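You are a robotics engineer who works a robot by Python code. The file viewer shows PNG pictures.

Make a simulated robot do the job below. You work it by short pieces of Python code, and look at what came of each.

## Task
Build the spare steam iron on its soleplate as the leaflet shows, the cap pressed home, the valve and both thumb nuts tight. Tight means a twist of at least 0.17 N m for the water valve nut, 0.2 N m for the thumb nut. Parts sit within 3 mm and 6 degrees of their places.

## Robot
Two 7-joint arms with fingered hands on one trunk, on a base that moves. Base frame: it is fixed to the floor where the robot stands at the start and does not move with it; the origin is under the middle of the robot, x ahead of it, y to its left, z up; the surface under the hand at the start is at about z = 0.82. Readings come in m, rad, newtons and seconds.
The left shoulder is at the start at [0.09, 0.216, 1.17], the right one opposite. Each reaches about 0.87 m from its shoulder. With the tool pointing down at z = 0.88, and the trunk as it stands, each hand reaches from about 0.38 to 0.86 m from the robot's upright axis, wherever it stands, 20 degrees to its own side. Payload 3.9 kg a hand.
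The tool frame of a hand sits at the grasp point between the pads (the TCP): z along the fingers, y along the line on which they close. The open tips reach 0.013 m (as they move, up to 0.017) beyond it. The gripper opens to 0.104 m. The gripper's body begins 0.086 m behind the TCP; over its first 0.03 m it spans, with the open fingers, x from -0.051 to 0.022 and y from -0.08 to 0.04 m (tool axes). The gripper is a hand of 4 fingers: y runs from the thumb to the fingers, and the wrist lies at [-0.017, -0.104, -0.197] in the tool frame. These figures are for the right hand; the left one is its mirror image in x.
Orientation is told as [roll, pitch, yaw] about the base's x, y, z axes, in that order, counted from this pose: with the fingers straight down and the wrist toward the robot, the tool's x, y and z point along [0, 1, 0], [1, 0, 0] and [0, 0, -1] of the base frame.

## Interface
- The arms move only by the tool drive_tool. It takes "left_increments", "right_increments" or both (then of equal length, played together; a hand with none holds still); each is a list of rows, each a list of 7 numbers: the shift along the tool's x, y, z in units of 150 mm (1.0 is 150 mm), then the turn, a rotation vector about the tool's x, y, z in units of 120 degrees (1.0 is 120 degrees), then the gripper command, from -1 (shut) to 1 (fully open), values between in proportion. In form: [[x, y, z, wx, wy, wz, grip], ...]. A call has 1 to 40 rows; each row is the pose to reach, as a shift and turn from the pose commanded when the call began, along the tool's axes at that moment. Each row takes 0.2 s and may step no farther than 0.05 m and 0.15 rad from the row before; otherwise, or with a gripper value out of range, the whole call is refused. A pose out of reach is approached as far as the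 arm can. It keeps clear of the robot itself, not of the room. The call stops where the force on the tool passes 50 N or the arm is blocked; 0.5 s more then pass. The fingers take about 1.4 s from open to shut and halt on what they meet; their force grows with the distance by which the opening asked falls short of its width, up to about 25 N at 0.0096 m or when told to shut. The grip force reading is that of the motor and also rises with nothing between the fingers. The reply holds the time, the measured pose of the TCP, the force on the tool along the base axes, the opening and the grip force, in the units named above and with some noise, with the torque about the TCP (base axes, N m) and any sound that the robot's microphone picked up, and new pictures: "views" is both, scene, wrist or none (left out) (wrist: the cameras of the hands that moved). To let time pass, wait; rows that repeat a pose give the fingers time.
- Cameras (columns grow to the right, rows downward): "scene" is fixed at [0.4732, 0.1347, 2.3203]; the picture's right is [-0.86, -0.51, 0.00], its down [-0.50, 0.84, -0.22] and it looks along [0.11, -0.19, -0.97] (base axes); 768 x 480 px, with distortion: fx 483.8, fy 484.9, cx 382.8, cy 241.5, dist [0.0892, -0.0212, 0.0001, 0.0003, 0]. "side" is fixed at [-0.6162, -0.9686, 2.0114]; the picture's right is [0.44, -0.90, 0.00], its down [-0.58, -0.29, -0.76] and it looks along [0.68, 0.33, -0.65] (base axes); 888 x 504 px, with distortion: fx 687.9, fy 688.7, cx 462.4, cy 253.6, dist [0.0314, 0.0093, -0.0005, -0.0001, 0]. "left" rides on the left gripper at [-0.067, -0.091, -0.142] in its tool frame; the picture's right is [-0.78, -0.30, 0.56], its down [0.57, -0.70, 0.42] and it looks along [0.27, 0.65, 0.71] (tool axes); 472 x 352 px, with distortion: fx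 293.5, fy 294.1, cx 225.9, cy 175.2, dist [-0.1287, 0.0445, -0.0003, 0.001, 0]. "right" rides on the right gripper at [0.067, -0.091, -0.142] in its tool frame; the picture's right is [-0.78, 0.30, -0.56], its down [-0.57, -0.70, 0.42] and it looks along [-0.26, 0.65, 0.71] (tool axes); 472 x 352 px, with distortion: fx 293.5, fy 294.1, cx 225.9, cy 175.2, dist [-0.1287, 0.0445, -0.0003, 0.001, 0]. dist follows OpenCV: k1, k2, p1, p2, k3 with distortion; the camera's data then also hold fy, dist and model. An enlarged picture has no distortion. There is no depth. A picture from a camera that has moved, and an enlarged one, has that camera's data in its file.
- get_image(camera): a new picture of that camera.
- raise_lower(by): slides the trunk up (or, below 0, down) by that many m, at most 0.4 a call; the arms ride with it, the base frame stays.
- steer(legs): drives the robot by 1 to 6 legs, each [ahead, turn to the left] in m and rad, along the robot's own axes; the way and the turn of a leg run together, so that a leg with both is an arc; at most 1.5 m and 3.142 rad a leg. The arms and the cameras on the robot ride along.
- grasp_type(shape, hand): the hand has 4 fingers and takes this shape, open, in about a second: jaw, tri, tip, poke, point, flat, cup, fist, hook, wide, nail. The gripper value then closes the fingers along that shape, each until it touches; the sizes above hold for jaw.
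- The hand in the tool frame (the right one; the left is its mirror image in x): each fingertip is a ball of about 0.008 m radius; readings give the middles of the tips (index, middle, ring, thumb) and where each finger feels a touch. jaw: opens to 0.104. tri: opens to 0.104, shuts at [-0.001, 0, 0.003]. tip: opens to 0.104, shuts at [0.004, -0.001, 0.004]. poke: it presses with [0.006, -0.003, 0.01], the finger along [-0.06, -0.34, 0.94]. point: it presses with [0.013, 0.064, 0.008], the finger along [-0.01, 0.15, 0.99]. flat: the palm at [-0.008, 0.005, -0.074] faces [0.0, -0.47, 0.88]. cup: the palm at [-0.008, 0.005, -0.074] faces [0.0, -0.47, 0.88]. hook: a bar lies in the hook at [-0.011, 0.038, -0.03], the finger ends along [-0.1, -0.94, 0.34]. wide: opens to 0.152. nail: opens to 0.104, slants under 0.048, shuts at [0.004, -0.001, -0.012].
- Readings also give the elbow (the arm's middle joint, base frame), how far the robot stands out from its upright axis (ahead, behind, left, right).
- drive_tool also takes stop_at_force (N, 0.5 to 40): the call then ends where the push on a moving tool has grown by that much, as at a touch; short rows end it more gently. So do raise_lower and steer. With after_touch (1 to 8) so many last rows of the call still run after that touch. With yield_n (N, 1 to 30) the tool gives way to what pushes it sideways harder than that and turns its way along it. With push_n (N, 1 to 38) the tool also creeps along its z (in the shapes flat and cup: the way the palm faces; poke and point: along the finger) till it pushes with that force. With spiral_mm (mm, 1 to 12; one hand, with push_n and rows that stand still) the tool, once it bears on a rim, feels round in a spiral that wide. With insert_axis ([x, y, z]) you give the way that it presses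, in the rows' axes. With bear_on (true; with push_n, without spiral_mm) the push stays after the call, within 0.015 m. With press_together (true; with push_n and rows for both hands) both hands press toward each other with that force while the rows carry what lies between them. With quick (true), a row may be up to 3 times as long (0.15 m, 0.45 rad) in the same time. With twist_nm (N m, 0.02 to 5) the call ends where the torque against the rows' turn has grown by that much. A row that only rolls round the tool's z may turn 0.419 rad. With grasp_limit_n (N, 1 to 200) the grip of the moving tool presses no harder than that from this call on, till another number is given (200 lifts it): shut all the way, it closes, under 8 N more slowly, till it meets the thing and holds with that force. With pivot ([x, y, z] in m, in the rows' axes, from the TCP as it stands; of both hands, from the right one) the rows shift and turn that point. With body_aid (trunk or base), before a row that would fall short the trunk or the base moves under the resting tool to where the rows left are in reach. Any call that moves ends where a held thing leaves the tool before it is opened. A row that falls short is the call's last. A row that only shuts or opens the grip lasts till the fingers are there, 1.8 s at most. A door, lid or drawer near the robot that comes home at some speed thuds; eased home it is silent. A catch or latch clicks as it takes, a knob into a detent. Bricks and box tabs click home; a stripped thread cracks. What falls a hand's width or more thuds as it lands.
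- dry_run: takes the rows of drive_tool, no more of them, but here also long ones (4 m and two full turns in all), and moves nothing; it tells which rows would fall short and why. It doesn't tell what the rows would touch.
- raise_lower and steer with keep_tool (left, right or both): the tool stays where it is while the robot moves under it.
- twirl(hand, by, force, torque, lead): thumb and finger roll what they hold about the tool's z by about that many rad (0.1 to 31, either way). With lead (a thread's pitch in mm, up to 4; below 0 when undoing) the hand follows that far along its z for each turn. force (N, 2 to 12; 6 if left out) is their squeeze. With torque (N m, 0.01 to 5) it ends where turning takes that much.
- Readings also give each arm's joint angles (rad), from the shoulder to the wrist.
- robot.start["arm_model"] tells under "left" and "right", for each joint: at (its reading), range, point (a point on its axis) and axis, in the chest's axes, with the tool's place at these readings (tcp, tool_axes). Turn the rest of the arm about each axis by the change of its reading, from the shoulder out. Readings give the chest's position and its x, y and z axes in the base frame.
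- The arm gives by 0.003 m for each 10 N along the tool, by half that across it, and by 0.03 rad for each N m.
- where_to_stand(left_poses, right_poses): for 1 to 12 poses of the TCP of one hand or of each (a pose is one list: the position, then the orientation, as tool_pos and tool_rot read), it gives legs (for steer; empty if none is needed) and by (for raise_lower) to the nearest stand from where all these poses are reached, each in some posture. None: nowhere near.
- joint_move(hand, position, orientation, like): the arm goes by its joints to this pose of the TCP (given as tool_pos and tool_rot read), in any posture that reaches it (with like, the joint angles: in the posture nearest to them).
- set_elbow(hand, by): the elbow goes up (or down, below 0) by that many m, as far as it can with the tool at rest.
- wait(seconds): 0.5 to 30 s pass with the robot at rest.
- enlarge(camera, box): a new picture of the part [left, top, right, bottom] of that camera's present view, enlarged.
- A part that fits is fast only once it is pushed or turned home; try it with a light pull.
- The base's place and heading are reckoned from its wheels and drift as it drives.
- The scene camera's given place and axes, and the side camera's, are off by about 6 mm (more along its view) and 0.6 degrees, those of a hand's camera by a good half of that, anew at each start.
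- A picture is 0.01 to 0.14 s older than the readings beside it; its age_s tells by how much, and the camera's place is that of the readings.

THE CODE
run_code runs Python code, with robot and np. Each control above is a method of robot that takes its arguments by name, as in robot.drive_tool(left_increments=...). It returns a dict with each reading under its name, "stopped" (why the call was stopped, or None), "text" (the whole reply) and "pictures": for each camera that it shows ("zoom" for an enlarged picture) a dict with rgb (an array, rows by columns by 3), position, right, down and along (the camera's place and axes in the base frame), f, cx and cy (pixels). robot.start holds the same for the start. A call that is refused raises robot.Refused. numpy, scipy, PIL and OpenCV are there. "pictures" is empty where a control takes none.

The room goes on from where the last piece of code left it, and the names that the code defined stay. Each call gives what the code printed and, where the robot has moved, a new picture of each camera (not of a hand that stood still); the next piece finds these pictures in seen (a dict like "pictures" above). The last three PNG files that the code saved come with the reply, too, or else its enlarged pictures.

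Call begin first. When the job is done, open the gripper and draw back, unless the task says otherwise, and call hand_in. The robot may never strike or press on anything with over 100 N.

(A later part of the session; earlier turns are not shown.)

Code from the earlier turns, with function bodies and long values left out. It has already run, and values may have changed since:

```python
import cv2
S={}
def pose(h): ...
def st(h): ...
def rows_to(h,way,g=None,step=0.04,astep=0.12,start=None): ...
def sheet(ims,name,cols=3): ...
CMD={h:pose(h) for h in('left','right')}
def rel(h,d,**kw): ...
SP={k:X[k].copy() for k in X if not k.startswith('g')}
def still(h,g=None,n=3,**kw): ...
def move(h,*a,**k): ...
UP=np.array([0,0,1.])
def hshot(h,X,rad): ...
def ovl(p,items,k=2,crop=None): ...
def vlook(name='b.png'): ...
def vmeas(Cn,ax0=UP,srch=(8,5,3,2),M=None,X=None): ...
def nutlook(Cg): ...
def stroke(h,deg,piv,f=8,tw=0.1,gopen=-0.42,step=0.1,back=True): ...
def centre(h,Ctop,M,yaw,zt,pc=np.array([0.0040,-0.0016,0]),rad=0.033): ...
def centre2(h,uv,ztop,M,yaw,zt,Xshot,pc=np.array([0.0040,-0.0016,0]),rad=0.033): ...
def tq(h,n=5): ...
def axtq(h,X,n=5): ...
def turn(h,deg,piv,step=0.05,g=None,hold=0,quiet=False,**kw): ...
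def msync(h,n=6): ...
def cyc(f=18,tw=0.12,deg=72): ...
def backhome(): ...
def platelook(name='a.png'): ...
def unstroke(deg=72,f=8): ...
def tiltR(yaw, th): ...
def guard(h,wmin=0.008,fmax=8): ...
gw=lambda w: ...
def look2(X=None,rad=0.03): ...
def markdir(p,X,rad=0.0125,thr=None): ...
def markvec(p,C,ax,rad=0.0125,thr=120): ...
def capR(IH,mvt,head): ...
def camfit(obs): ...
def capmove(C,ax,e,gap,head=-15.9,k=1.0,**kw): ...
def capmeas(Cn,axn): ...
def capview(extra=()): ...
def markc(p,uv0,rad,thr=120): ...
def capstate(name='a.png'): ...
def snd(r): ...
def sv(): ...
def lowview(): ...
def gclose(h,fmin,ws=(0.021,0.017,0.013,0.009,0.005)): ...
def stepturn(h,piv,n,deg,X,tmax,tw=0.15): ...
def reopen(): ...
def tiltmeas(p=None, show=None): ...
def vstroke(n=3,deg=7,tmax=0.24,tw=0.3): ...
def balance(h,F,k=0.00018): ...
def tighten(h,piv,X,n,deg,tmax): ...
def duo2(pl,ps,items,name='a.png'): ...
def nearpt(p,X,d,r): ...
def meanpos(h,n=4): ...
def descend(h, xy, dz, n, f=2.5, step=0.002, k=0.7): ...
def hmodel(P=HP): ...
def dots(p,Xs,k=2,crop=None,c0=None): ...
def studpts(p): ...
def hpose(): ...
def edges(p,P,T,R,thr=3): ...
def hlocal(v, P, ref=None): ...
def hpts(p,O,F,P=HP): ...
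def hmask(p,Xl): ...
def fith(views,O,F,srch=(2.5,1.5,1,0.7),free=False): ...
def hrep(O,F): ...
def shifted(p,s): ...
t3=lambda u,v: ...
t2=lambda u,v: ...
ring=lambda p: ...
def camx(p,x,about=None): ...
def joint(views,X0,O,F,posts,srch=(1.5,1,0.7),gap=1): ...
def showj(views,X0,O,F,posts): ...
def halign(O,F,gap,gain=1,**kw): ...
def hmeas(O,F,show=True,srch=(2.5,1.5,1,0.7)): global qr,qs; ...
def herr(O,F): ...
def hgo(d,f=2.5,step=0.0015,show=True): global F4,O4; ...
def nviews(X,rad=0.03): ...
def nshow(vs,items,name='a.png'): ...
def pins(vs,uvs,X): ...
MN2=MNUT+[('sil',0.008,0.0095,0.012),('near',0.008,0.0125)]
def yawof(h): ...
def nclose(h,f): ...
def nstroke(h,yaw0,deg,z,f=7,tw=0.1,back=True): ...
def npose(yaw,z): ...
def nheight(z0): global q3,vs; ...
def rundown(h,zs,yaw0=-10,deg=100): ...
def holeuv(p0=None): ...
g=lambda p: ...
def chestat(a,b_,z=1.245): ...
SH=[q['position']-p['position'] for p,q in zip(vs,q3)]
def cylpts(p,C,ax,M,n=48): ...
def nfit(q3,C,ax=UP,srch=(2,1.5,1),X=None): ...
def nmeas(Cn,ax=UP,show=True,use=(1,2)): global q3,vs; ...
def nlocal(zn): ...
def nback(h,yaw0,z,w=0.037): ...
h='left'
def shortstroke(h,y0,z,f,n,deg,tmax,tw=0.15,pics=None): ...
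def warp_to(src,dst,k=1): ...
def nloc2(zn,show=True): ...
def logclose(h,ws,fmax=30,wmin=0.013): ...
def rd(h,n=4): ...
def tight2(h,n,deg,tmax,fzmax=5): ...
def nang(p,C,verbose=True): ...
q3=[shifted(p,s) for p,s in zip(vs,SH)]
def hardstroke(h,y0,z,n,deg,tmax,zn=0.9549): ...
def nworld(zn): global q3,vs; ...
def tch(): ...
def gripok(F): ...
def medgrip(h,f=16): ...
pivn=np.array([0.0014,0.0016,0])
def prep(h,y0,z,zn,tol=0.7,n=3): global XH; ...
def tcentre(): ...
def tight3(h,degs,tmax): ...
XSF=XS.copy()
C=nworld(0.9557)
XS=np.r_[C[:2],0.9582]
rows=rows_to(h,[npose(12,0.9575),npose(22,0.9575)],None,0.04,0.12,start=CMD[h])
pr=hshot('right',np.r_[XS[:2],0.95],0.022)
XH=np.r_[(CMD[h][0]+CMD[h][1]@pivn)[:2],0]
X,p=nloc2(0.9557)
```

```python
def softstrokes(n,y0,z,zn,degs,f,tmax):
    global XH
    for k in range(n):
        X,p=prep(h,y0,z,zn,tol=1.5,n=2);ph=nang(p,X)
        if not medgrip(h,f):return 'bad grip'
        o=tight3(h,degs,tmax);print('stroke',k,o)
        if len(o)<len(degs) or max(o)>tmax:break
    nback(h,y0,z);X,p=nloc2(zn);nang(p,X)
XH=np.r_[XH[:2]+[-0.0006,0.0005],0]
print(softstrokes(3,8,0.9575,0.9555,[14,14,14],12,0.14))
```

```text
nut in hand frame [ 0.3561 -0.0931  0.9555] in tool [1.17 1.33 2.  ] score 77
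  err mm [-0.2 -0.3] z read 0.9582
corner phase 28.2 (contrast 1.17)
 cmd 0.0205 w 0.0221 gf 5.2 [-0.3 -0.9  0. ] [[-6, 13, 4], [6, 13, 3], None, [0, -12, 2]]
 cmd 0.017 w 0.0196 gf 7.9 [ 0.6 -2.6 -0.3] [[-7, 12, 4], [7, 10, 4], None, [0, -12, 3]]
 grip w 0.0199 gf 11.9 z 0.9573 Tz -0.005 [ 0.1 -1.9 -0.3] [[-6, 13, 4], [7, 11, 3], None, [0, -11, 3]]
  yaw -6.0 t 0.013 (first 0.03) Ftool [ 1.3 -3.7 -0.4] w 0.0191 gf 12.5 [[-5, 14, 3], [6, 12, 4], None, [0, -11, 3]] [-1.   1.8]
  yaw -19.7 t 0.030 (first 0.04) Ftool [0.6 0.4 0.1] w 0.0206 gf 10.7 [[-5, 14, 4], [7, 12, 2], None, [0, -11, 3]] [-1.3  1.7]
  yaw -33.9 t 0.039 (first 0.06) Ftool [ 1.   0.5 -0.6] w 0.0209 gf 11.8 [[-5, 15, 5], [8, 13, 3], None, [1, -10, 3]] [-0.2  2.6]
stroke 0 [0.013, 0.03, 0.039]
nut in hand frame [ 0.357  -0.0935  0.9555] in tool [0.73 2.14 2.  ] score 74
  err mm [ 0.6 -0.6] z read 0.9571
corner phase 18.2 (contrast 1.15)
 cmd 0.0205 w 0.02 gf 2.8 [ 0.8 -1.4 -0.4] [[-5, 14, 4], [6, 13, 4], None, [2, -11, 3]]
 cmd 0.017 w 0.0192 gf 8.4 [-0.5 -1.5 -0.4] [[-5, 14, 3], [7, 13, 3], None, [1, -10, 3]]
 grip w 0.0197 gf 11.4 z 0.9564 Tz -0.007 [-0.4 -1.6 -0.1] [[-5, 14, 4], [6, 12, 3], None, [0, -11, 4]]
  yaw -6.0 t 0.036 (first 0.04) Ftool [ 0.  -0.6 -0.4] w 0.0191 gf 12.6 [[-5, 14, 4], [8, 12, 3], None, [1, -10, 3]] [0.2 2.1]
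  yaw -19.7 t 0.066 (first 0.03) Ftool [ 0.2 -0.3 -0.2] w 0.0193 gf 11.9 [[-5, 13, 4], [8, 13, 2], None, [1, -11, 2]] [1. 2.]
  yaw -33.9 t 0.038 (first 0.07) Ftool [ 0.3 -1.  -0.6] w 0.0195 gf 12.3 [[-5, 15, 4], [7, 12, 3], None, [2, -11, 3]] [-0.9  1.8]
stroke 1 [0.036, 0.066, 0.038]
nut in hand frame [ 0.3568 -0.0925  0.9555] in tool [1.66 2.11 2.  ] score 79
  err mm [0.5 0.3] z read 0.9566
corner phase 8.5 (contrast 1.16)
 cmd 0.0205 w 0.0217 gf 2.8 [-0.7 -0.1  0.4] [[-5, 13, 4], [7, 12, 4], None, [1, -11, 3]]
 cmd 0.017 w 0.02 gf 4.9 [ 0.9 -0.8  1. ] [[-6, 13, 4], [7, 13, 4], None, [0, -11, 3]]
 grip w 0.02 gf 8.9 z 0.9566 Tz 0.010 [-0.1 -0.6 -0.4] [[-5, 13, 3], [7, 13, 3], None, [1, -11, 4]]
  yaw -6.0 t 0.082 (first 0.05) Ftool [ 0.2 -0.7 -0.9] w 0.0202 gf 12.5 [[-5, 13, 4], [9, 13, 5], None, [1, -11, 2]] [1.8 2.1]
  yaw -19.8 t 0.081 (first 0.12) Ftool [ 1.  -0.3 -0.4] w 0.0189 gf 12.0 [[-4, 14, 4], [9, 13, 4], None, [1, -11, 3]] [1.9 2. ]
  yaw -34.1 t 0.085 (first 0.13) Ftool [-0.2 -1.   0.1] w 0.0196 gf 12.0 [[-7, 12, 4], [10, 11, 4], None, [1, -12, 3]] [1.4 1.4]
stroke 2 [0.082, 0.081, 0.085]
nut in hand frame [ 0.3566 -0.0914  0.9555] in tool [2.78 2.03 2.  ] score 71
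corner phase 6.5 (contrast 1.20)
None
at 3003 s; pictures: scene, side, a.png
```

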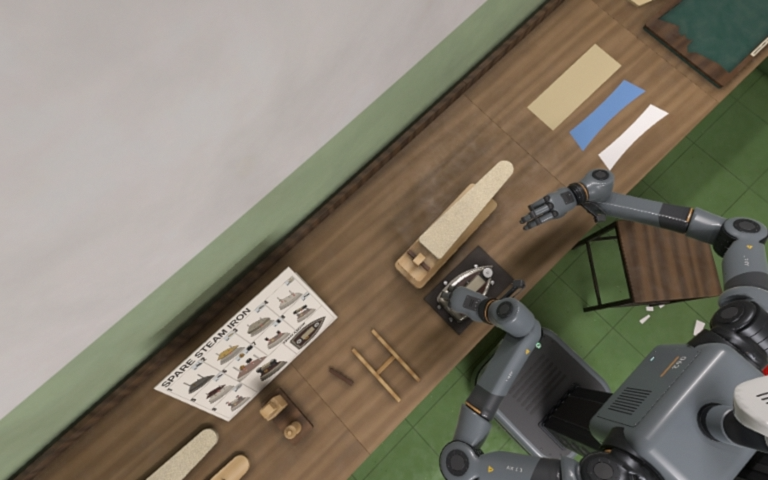

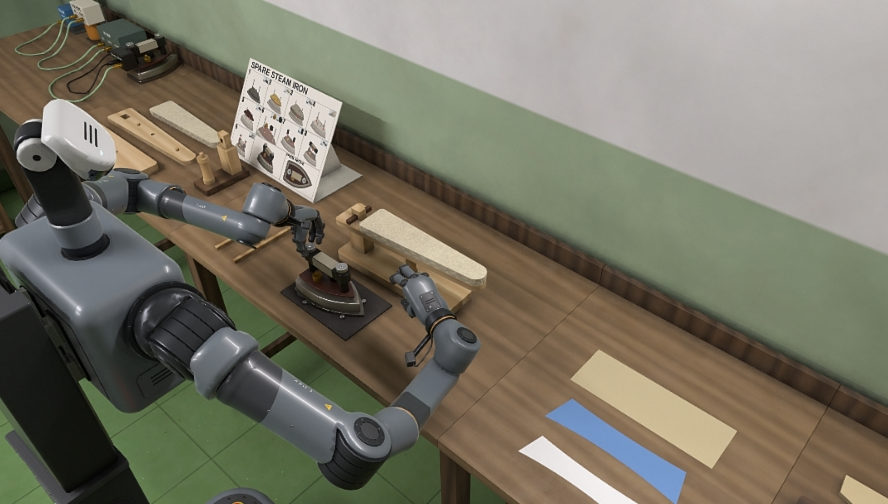

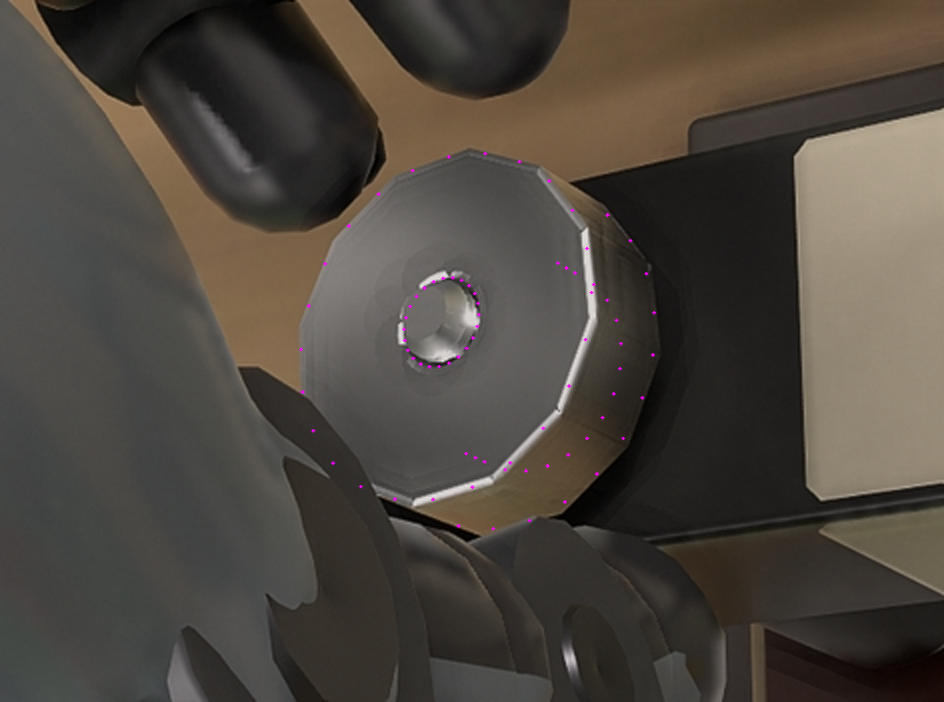

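```python
print(softstrokes(2,8,0.9572,0.9552,[12,10,10,10],17,0.2))
```

```text
nut in hand frame [ 0.3571 -0.0923  0.9552] in tool [1.83 2.4  2.  ] score 74
  err mm [0.7 0.5] z read 0.9574
corner phase 6.0 (contrast 1.20)
 cmd 0.0205 w 0.0209 gf 4.6 [-1.5 -0.1  0.8] [[-6, 12, 4], [9, 12, 3], None, [2, -12, 3]]
 cmd 0.017 w 0.0195 gf 7.2 [-0.9 -0.1  0.2] [[-6, 12, 4], [9, 11, 4], None, [1, -12, 3]]
 grip w 0.0188 gf 17.6 z 0.9575 Tz 0.053 [-1.8 -1.2  0.2] [[-6, 12, 4], [9, 13, 2], None, [2, -12, 2]]
  yaw -3.8 t 0.117 (first 0.11) Ftool [-0.5 -3.   0.3] w 0.0184 gf 17.6 [[-7, 12, 4], [9, 11, 4], None, [-1, -12, 3]] [0.6 0.9]
  yaw -13.7 t 0.006 (first 0.06) Ftool [ 1.   0.3 -0.6] w 0.0171 gf 12.0 [[-6, 12, 3], [8, 10, 4], None, [0, -12, 3]] [-0.5  0.6]
  yaw -23.6 t 0.121 (first 0.11) Ftool [ 4.3  1.1 -0.3] w 0.0179 gf 16.8 [[-9, 13, 4], [9, 10, 2], None, [-2, -10, 3]] [-1.7  2.6]
  yaw -33.7 t 0.135 (first 0.13) Ftool [ 2.9 -0.5 -1.4] w 0.0175 gf 16.4 [[-8, 15, 4], [8, 10, 4], None, [-1, -11, 4]] [-3.4  2.5]
stroke 0 [0.117, 0.006, 0.121, 0.135]
nut in hand frame [ 0.356  -0.0933  0.9552] in tool [0.98 1.21 2.  ] score 74
  err mm [-0.3 -0.5] z read 0.9565
corner phase 13.5 (contrast 1.16)
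 cmd 0.0205 w 0.0214 gf 3.2 [-0.1 -1.2  0.6] [[-5, 14, 4], [6, 12, 3], None, [0, -12, 3]]
 cmd 0.017 w 0.0202 gf 5.7 [-1.2 -1.4 -0.5] [[-5, 14, 3], [7, 11, 3], None, [0, -12, 3]]
 grip w 0.0183 gf 11.8 z 0.9565 Tz -0.015 [ 0.1 -1.9  0.1] [[-5, 13, 4], [7, 11, 3], None, [1, -12, 2]]
  yaw -3.5 t 0.126 (first 0.11) Ftool [ 1.3 -1.4  0.3] w 0.0173 gf 16.9 [[-5, 13, 4], [6, 11, 3], None, [0, -12, 3]] [-0.6  0.7]
  yaw -13.8 t 0.159 (first 0.15) Ftool [ 0.1 -0.6  0.1] w 0.0173 gf 16.9 [[-5, 13, 4], [7, 12, 3], None, [-1, -11, 3]] [-0.1  1.6]
  yaw -23.6 t 0.175 (first 0.15) Ftool [-0.6  0.4  0.4] w 0.0182 gf 16.8 [[-5, 14, 3], [7, 13, 3], None, [1, -11, 2]] [-0.   1.9]
  yaw -33.5 t 0.186 (first 0.22) Ftool [-0.2 -1.1 -0.2] w 0.0183 gf 17.2 [[-6, 14, 4], [7, 12, 2], None, [2, -10, 2]] [-1.5  2. ]
stroke 1 [0.126, 0.159, 0.175, 0.186]
nut in hand frame [ 0.357  -0.0927  0.9552] in tool [1.45 2.27 2.  ] score 76
corner phase 12.8 (contrast 1.18)
None
at 3047 s; pictures: scene, side, a.png
```

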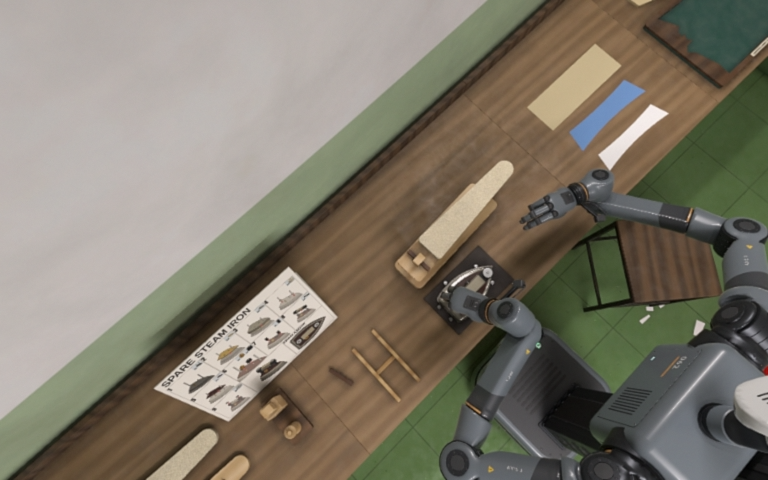

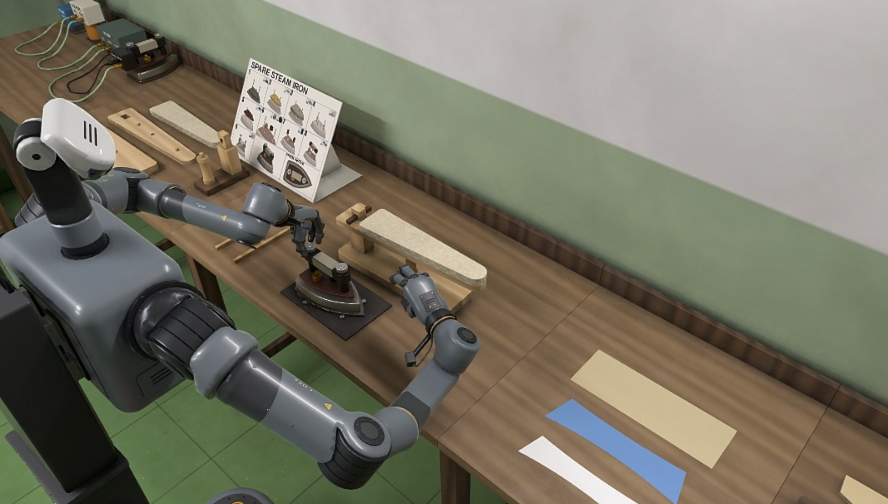

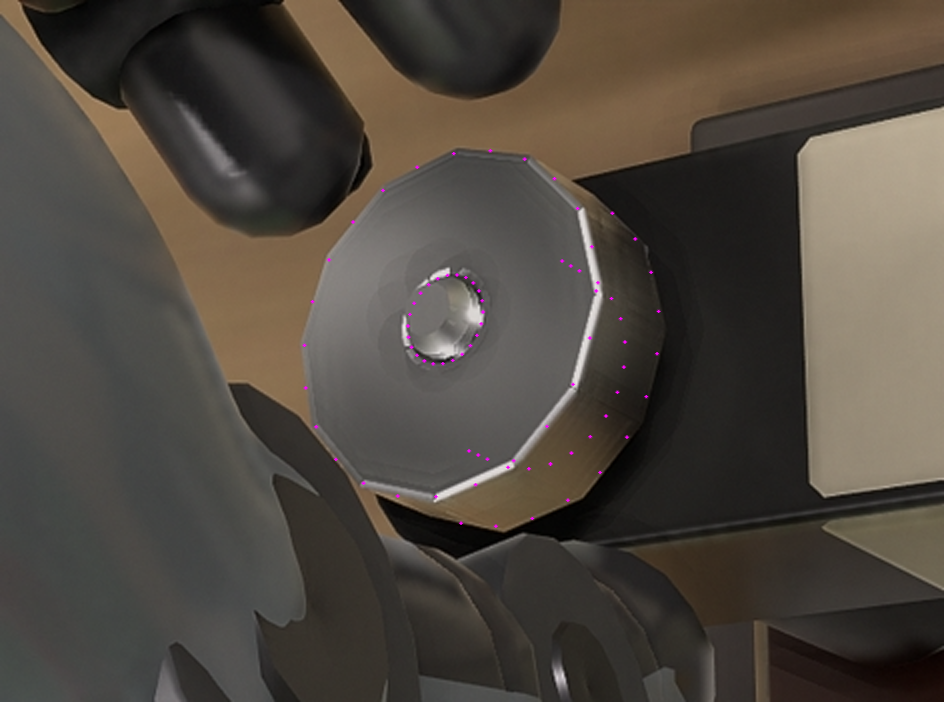

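```python
def gphase(zn):
    p=hshot(h,np.r_[XS[:2],zn],0.025);Xg=CMD[h][0]+CMD[h][1]@pivn;Xg[2]=zn
    global XH
    keep=XH;XH=np.r_[Xg[:2],0]
    import io,contextlib
    with contextlib.redirect_stdout(io.StringIO()):X,p=nloc2(zn,show=False);ph=nang(p,X)
    XH=keep;return ph,(CMD[h][1].T@(X-CMD[h][0])*1000).round(1)[:2],p
def tight4(h,degs,tmax,zn):
    out=[];global GP
    GP=[]
    for deg in degs:
        r=turn(h,deg,pivn,step=0.03,twist_nm=0.42,quiet=True);s_=snd(r);t1=S[h+'_torque'][2]
        if s_:print(s_)
        T,F=tq(h,3);r_=-(CMD[h][1]@pivn);t=T[2]+r_[0]*F[1]-r_[1]*F[0];out.append(round(float(t),3))
        ok=gripok(F);line='  yaw %.1f t %.3f (first %.2f) Ftool %s w %.4f gf %.0f %s'%(yawof(h),t,t1,(CMD[h][1].T@F).round(1),S[h+'_grip_width'],S[h+'_finger_force'],tch())
        if not ok or r['stopped']:print(line,'<- stop');break
        ph,xy,p=gphase(zn);GP.append(p);print(line,'phase',ph,'nut',xy)
        if t>tmax:break
        if np.hypot(*F[:2])>3.5:balance(h,F)
    return out
def fullstroke(ph,lo,yend,z,zn,tmax,deg=6,rel0=12):
    y0=lo+(ph-rel0-lo)%30;print('start yaw %.1f'%y0)
    X,p=prep(h,y0,z,zn,tol=1.0,n=3);ph=nang(p,X)
    if not medgrip(h,16):return ph
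    still(h,g=gw(0.005),n=3,grasp_limit_n=200);T,F=tq(h,3)
    print(' full w',S[h+'_grip_width'],'gf',S[h+'_finger_force'],'Tz %.3f'%T[2],(CMD[h][1].T@F).round(1),tch())
    if gripok(F):
        n=int((y0-yend)/deg+0.5);print(tight4(h,[deg]*n,tmax,zn))
    nback(h,y0,z+0.0005);X,p=nloc2(zn);return nang(p,X)
ph1=fullstroke(12.8,-14,-35,0.9568,0.9550,0.30)
```

```text
start yaw 0.8
nut in hand frame [ 0.3563 -0.0934  0.955 ] in tool [0.83 1.57 1.8 ] score 72
  err mm [-0.  -0.6] z read 0.9568
corner phase 12.2 (contrast 1.15)
 cmd 0.0205 w 0.0196 gf 1.9 [-0.4 -1.1  0.1] [[-6, 11, 4], [9, 11, 4], None, [1, -13, 2]]
 cmd 0.017 w 0.0201 gf 9.4 [-0.7 -2.2 -0.1] [[-6, 11, 3], [10, 11, 3], None, [2, -13, 2]]
 grip w 0.0184 gf 16.6 z 0.9567 Tz 0.045 [-1.  -2.6  0.4] [[-6, 11, 4], [9, 11, 3], None, [2, -14, 3]]
 full w 0.0169 gf 25.0 Tz 0.027 [-1.8 -2.9  0.4] [[-6, 12, 3], [8, 11, 4], None, [2, -12, 2]]
  yaw -4.9 t 0.130 (first 0.12) Ftool [-0.7 -3.2 -0.1] w 0.0162 gf 25 [[-6, 12, 4], [9, 10, 3], None, [1, -12, 3]] phase 10.0 nut [2.3 2.1]
  yaw -11.0 t -0.001 (first 0.12) Ftool [ 2.9 -2.2 -0.5] w 0.0156 gf 26 [[-7, 12, 4], [8, 10, 3], None, [2, -11, 2]] phase 12.0 nut [-0.6  1.6]
  yaw -17.0 t -0.061 (first -0.07) Ftool [ 4.1 -0.6 -0.1] w 0.0148 gf 25 [[-8, 13, 4], [8, 8, 3], None, [-2, -11, 2]] phase 12.0 nut [-2.2  1.8]
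  yaw -22.8 t 0.065 (first 0.05) Ftool [ 5.1 -0.1 -0. ] w 0.0149 gf 25 [[-8, 13, 4], [7, 8, 3], None, [-2, -11, 1]] phase 11.0 nut [-3.   2.1]
  yaw -28.6 t 0.196 (first 0.19) Ftool [ 3.3 -1.4 -0.7] w 0.0146 gf 25 [[-8, 14, 3], [6, 8, 3], None, [-1, -12, 3]] phase 8.25 nut [-3.   2.3]
  yaw -34.8 t 0.214 (first 0.22) Ftool [ 2.6  3.5 -0. ] w 0.0147 gf 25 [[-8, 15, 5], [7, 9, 2], None, [0, -11, 2]] phase 29.75 nut [-2.6  3. ]
[0.13, -0.001, -0.061, 0.065, 0.196, 0.214]
nut in hand frame [ 0.356  -0.0932  0.955 ] in tool [1.09 1.22 2.3 ] score 77
corner phase 0.8 (contrast 1.15)
at 3075 s; pictures: scene, left, side, a.png
```

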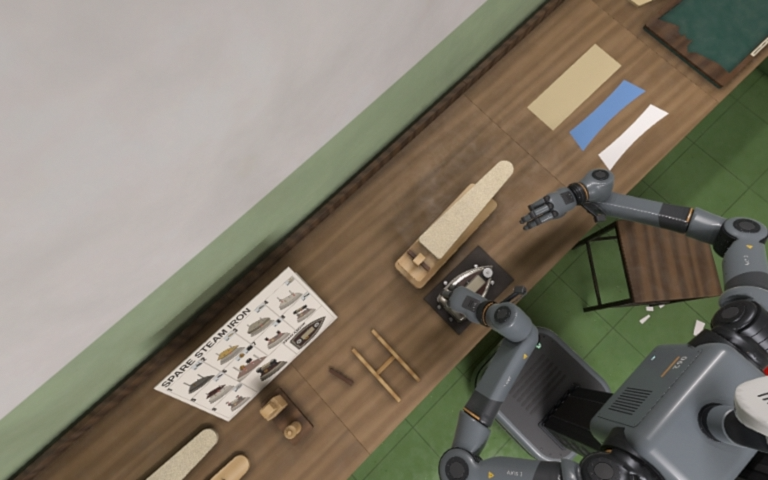

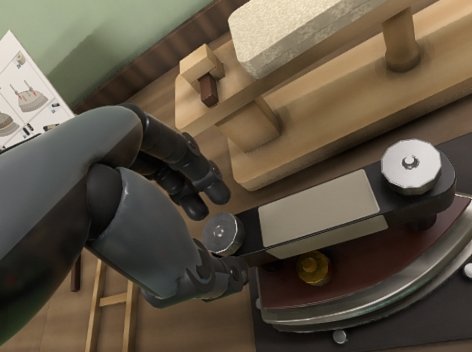

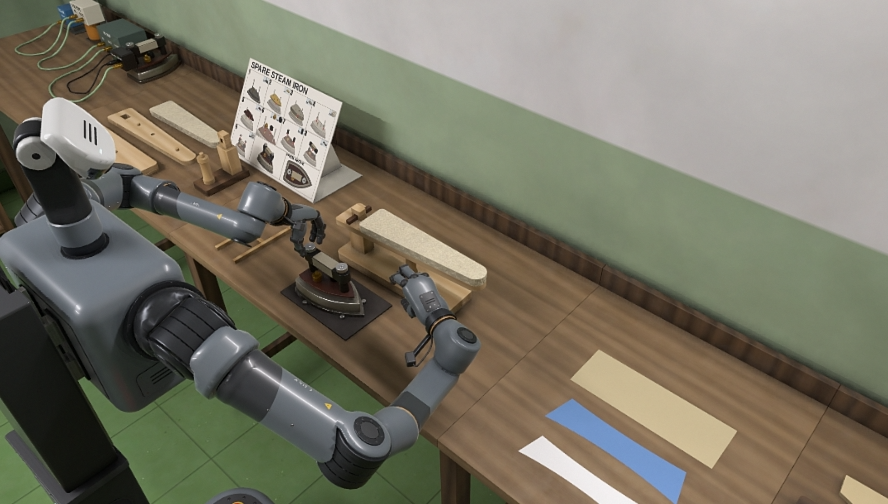

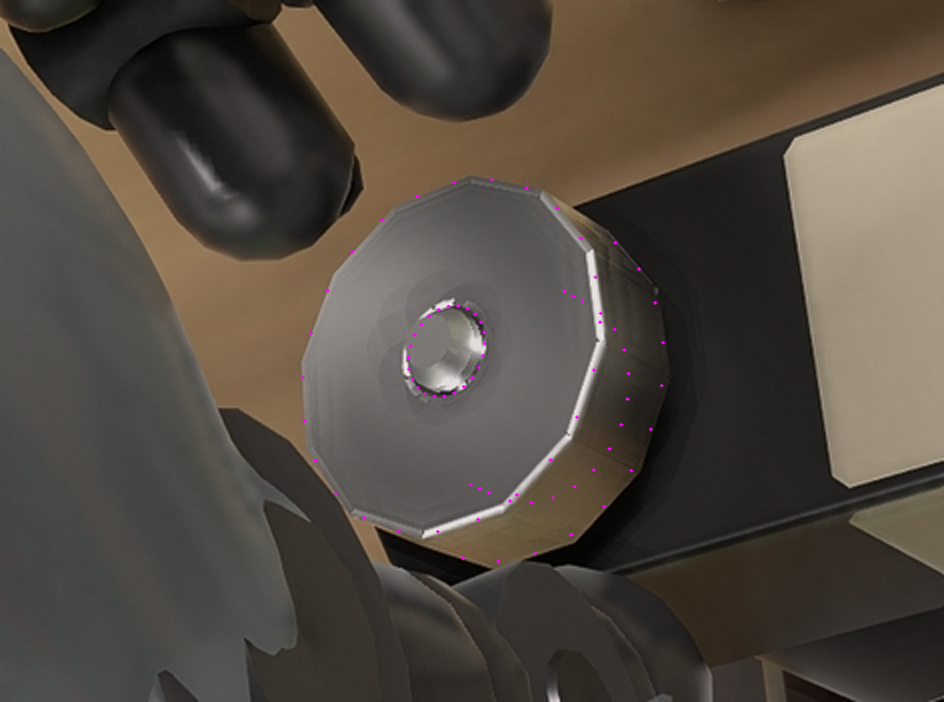

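```python
def faststroke(ph,lo,yend,z,zn,f=20,tw=0.32,rel0=8,step=0.1):
    y0=lo+(ph-rel0-lo)%30;print('start yaw %.1f'%y0)
    X,p=prep(h,y0,z,zn,tol=1.0,n=3);ph=nang(p,X)
    for w in (0.026,0.0205,0.017):still(h,g=gw(w),n=3,grasp_limit_n=f)
    print(' pre w',S[h+'_grip_width'],'gf',S[h+'_finger_force'],'Tz',S[h+'_torque'][2],(CMD[h][1].T@np.array(S[h+'_ft_force'])).round(1),tch())
    if not gripok(S[h+'_ft_force']):print('bad grip');still(h,g=gw(0.037),n=3);return ph
    still(h,g=gw(0.004),n=2,grasp_limit_n=f);print(' full w',S[h+'_grip_width'],'gf',S[h+'_finger_force'],'Tz',S[h+'_torque'][2],tch())
    r=turn(h,y0-yend,pivn,step=step,twist_nm=tw,quiet=True)
    print(' end yaw %.1f'%yawof(h),'Tz',S[h+'_torque'][2],'Ftool',(CMD[h][1].T@np.array(S[h+'_ft_force'])).round(1),'w',S[h+'_grip_width'],'gf',S[h+'_finger_force'],tch(),snd(r),r['stopped'])
    if gripok(S[h+'_ft_force']):
        T,F=tq(h,2);print(' then Tz %.3f'%T[2]);print(' ',gphase(zn)[:2])
    still(h,g=gw(0.037),n=3);msync(h,2) if r['stopped'] else None
    nback(h,y0,z+0.0005);X,p=nloc2(zn);ph2=nang(p,X);print('nut turned cw %.1f (mod 30)'%((ph-ph2)%30));return ph2
ph1=faststroke(ph1,-8,-35,0.9568,0.9550)
```

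```text
start yaw -7.2
nut in hand frame [ 0.3559 -0.093   0.955 ] in tool [1.23 1.21 1.8 ] score 79
  err mm [-0.4 -0.1] z read 0.9573
corner phase 1.2 (contrast 1.18)
 pre w 0.0188 gf 4.9 Tz 0.01 [-0.3 -3.  -0.5] [[-5, 12, 4], [9, 12, 3], None, [2, -14, 3]]
 full w 0.0193 gf 19.9 Tz 0.06 [[-6, 12, 3], [10, 12, 3], None, [1, -12, 2]]
 end yaw -34.3 Tz 0.17 Ftool [ 2.8 -3.5 -0.2] w 0.0174 gf 19.9 [[-8, 14, 4], [7, 9, 2], None, [0, -11, 2]] [] None
 then Tz 0.200
  (np.float64(29.75), array([-1.1,  2.2]))
nut in hand frame [ 0.3563 -0.0925  0.955 ] in tool [1.75 1.51 2.3 ] score 78
corner phase 0.8 (contrast 1.22)
nut turned cw 0.5 (mod 30)
at 3089 s; pictures: scene, left, side, a.png
```

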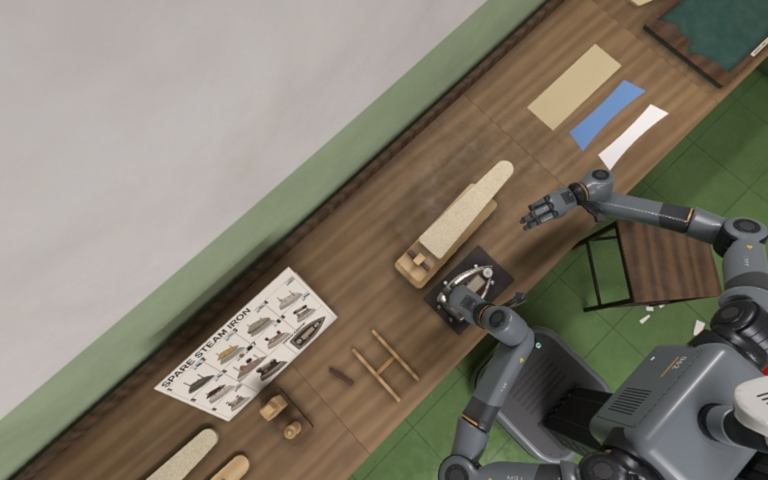

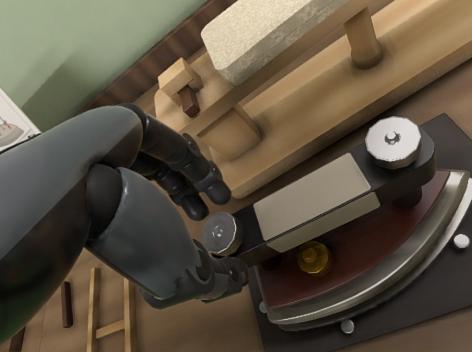

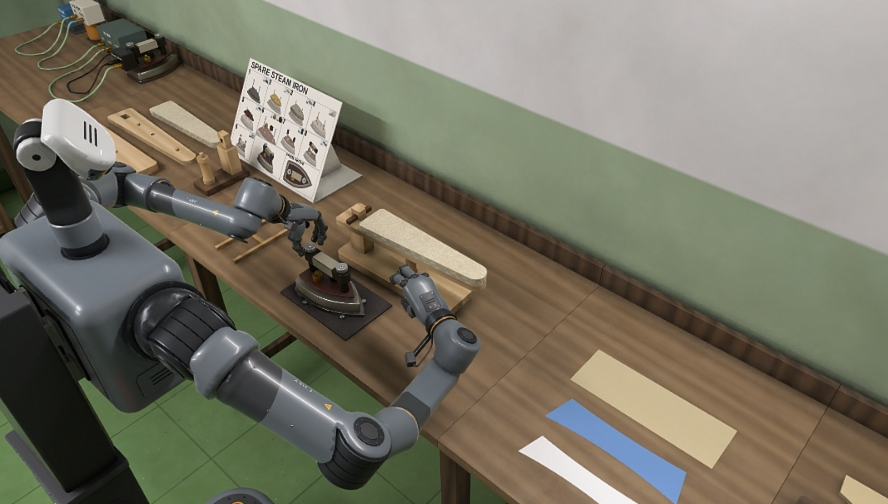

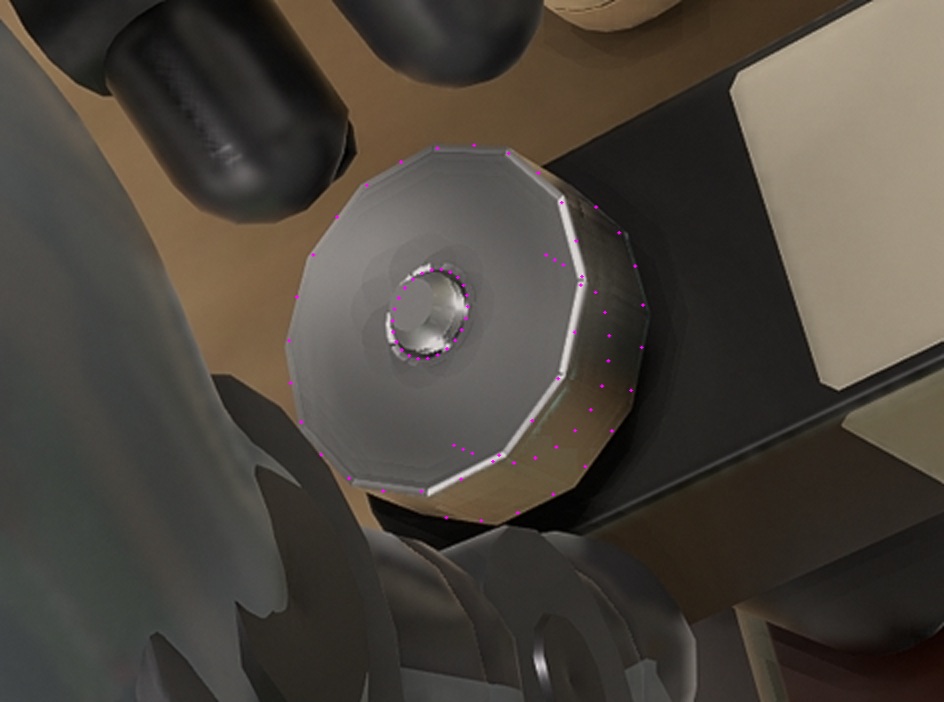

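```python
def unwrap(prev,ph,exp=0):return prev-exp+((ph-(prev-exp)+15)%30-15)
def octstroke(U,lo,yend,z,zn,f=22,tmax=0.30,rel0=4,deg=6):
    y0=lo+(U-rel0-lo)%45;print('start yaw %.1f'%y0)
    X,p=prep(h,y0,z,zn,tol=1.0,n=3);U=unwrap(U,nang(p,X));U0=U
    for w in (0.026,0.0205,0.017):still(h,g=gw(w),n=3,grasp_limit_n=f)
    print(' pre w',S[h+'_grip_width'],'gf',S[h+'_finger_force'],'Tz',S[h+'_torque'][2],(CMD[h][1].T@np.array(S[h+'_ft_force'])).round(1),tch())
    if not gripok(S[h+'_ft_force']):print('bad grip');still(h,g=gw(0.037),n=3);return U
    still(h,g=gw(0.004),n=2,grasp_limit_n=f);print(' full w',S[h+'_grip_width'],'gf',S[h+'_finger_force'],'Tz',S[h+'_torque'][2],tch())
    for i in range(int((y0-yend)/deg+0.5)):
        r=turn(h,deg,pivn,step=0.04,twist_nm=0.42,quiet=True);s_=snd(r);t1=S[h+'_torque'][2]
        T,F=tq(h,3);r_=-(CMD[h][1]@pivn);t=T[2]+r_[0]*F[1]-r_[1]*F[0]
        line='  yaw %.1f t %.3f (first %.2f) Ftool %s w %.4f gf %.0f %s %s'%(yawof(h),t,t1,(CMD[h][1].T@F).round(1),S[h+'_grip_width'],S[h+'_finger_force'],tch(),s_ or '')
        if not gripok(F) or r['stopped'] or s_:print(line,'<- stop');break
        ph,xy,p=gphase(zn);U=unwrap(U,ph,3);print(line,'turned %.1f rel %.1f'%(U0-U,(U-yawof(h))%45),'nut',xy)
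        if t>tmax:break
    still(h,g=gw(0.037),n=3)
    if np.linalg.norm(pose(h)[0]-CMD[h][0])>0.004:msync(h,2)
    nback(h,y0,z+0.0005);X,p=nloc2(zn);U=unwrap(U,nang(p,X));print('nut turned cw %.1f'%(U0-U),'U',U);return U
U1=octstroke(-209.2,-25,-35,0.9568,0.9550)
```

```text
start yaw 11.8
nut in hand frame [ 0.3572 -0.0908  0.955 ] in tool [3.28 2.87 1.8 ] score 72
  err mm [0.9 2.1] z read 0.9566
nut in hand frame [ 0.3559 -0.0918  0.955 ] in tool [1.01 0.35 1.8 ] score 72
  err mm [-1.1 -0.6] z read 0.9566
nut in hand frame [ 0.3573 -0.0921  0.955 ] in tool [0.78 2.73 1.8 ] score 72
  err mm [ 1.2 -0.4] z read 0.9582
corner phase 0.8 (contrast 1.19)
 pre w 0.018 gf 3.9 Tz 0.0 [ 0.5 -0.6 -0.4] [[-6, 14, 3], [7, 11, 3], None, [0, -11, 2]]
 full w 0.0183 gf 15.4 Tz 0.0 [[-6, 14, 4], [8, 11, 3], None, [0, -11, 3]]
  yaw 5.8 t 0.081 (first 0.02) Ftool [ 0.2 -1.6  0.1] w 0.0171 gf 22 [[-5, 15, 4], [8, 11, 3], None, [-1, -12, 2]]  turned -0.2 rel 10.2 nut [0.4 3. ]
  yaw 0.1 t 0.181 (first 0.12) Ftool [ 0.7 -1.  -0. ] w 0.0168 gf 22 [[-6, 14, 4], [7, 13, 3], None, [0, -10, 2]]  turned 2.5 rel 13.1 nut [0.2 3.3]
  yaw -5.8 t 0.212 (first 0.24) Ftool [ 3.2 -2.4 -0.1] w 0.0167 gf 22 [[-6, 16, 4], [7, 12, 4], None, [1, -10, 2]]  turned 6.2 rel 15.3 nut [0.  3.2]
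  yaw -11.8 t 0.245 (first 0.24) Ftool [ 0.3 -0.9 -0.7] w 0.0167 gf 22 [[-7, 15, 4], [6, 11, 3], None, [-1, -10, 2]]  turned 11.8 rel 15.8 nut [-0.2  3.5]
  yaw -17.9 t 0.251 (first 0.25) Ftool [ 1.1 -0.7 -0.3] w 0.0167 gf 22 [[-5, 16, 4], [6, 12, 3], None, [1, -9, 3]]  turned 19.0 rel 14.7 nut [-0.2  4. ]
  yaw -23.8 t 0.248 (first 0.26) Ftool [ 0.3 -0.9 -0. ] w 0.0167 gf 22 [[-6, 15, 4], [8, 11, 3], None, [1, -10, 1]]  turned 22.0 rel 17.6 nut [-0.4  3.4]
  yaw -29.7 t 0.277 (first 0.25) Ftool [ 1.4 -2.9  0.2] w 0.0164 gf 22 [[-5, 14, 4], [8, 12, 4], None, [1, -11, 2]]  turned 27.5 rel 17.9 nut [-0.4  3.3]
  yaw -35.4 t 0.296 (first 0.27) Ftool [ 2.9  0.4 -0.5] w 0.0167 gf 22 [[-6, 14, 4], [7, 12, 3], None, [1, -11, 1]]  turned 36.0 rel 15.2 nut [0.2 3.2]
nut in hand frame [ 0.3571 -0.0923  0.955 ] in tool [0.58 2.43 2.3 ] score 68
corner phase 26.5 (contrast 1.21)
nut turned cw 34.2 U -243.5
at 3123 s; pictures: scene, left, side, a.png
```

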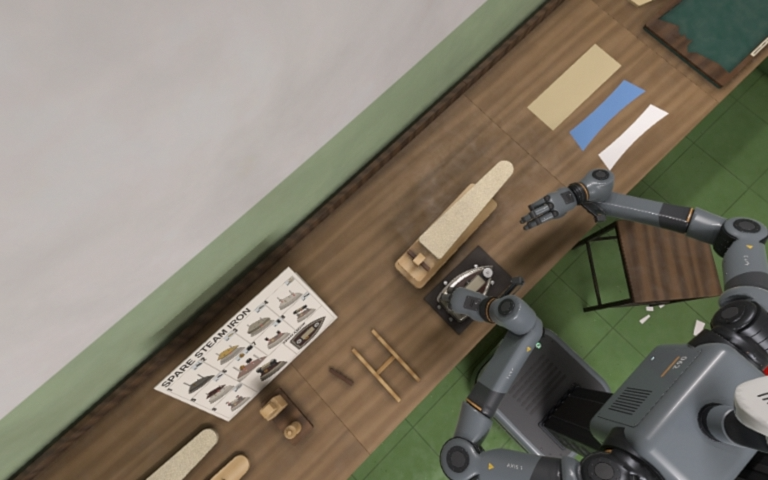

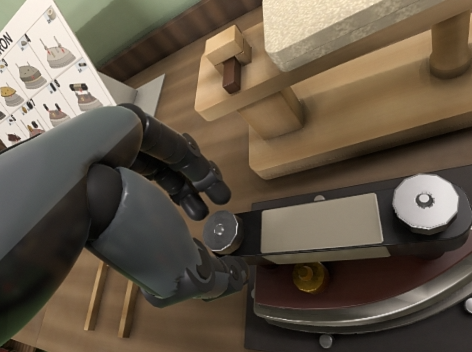

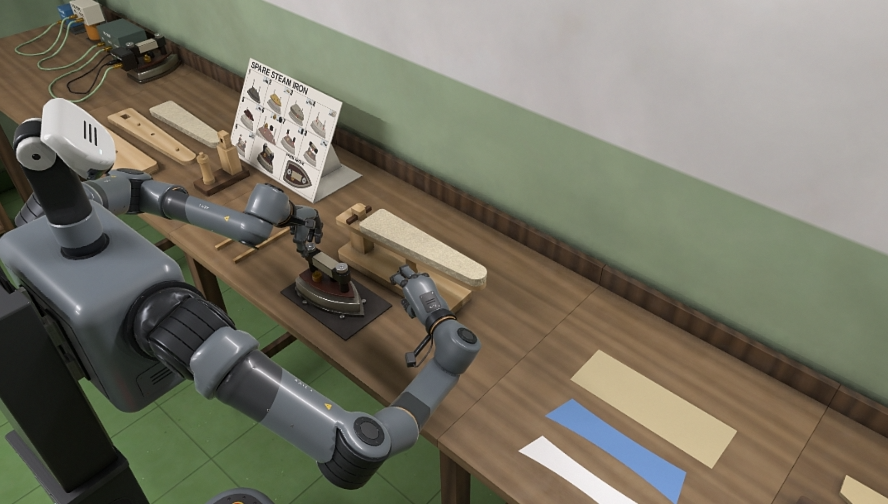

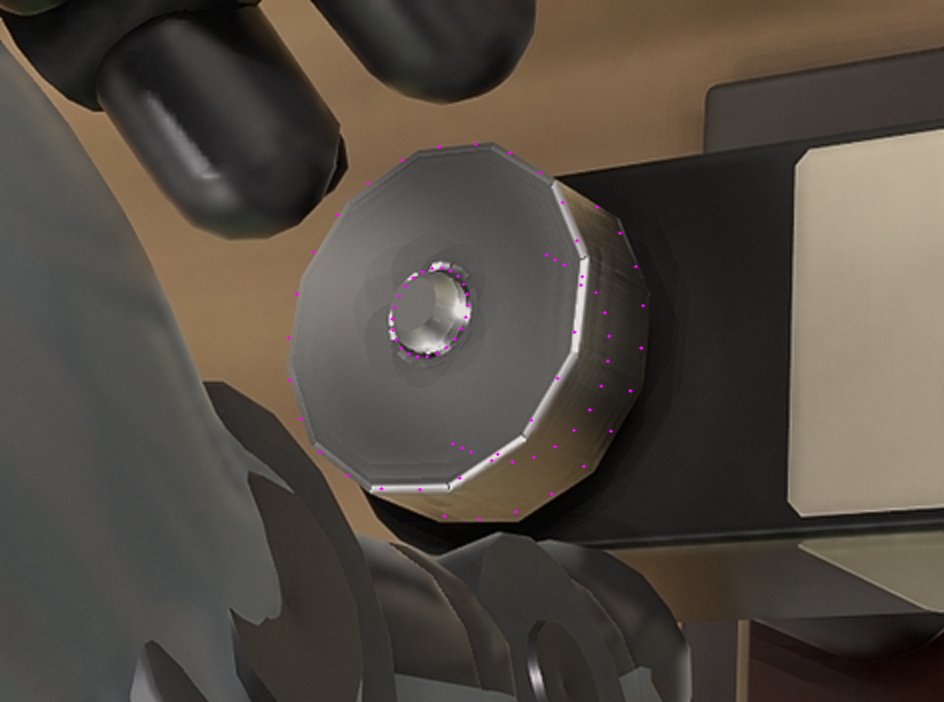

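```python
XSR=XS.copy();XHR=XH.copy()
def gonut(Xs,zn,yaw=0):
    global XS,XH
    rel(h,[0,0,0.035]);XS=Xs.copy();XH=np.r_[XS[:2]+[0.003,0.001],0]
    move(h,*npose(yaw,0.9915),stop_at_force=5)
    C=nworld(zn);XS=np.r_[C[:2],XS[2]];XH=np.r_[XS[:2]+[0.003,0.001],0]
    for z in (0.973,0.9595):
        move(h,*npose(yaw,z),stop_at_force=4)
        if S['stopped']:raise Exception('touch')
        msync(h,2);XH=np.r_[XS[:2]+[0.003,0.001],0];X,p=nloc2(zn,show=False);XH=np.r_[X[:2],0]
    st(h);return X,p
X,p=gonut(XSF,0.9548);print(nang(p,X))
pr=hshot('right',np.r_[XS[:2],0.95],0.022)
sheet([ovl(p,[(X,UP,MN2)],2),cv2.resize(pr['rgb'],None,fx=2,fy=2,interpolation=cv2.INTER_CUBIC)],'a.png',2)
```

```text
nut by side camera [ 0.3258 -0.2028  0.9548]
msync [ 0.3262 -0.2032  0.9748] [-0.23  0.17 -0.2 ]
nut in hand frame [ 0.3293 -0.2006  0.9548] in tool [ 2.7   3.15 20.03] score 81
msync [ 0.328  -0.2009  0.9587] [-0.17  0.17 -0.2 ]
nut in hand frame [ 0.3282 -0.2004  0.9548] in tool [0.42 0.14 3.95] score 84
left pos [ 0.328  -0.2009  0.9587] rpy [-0.11  0.17 -0.2 ] F [-1.0, 0.2, -0.6] T [-0.04, -0.02, 0.01] w 0.037 gf 0.1 stop None
corner phase 12.0 (contrast 1.25)
12.0
at 3132 s; pictures: scene, left, side, a.png
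```

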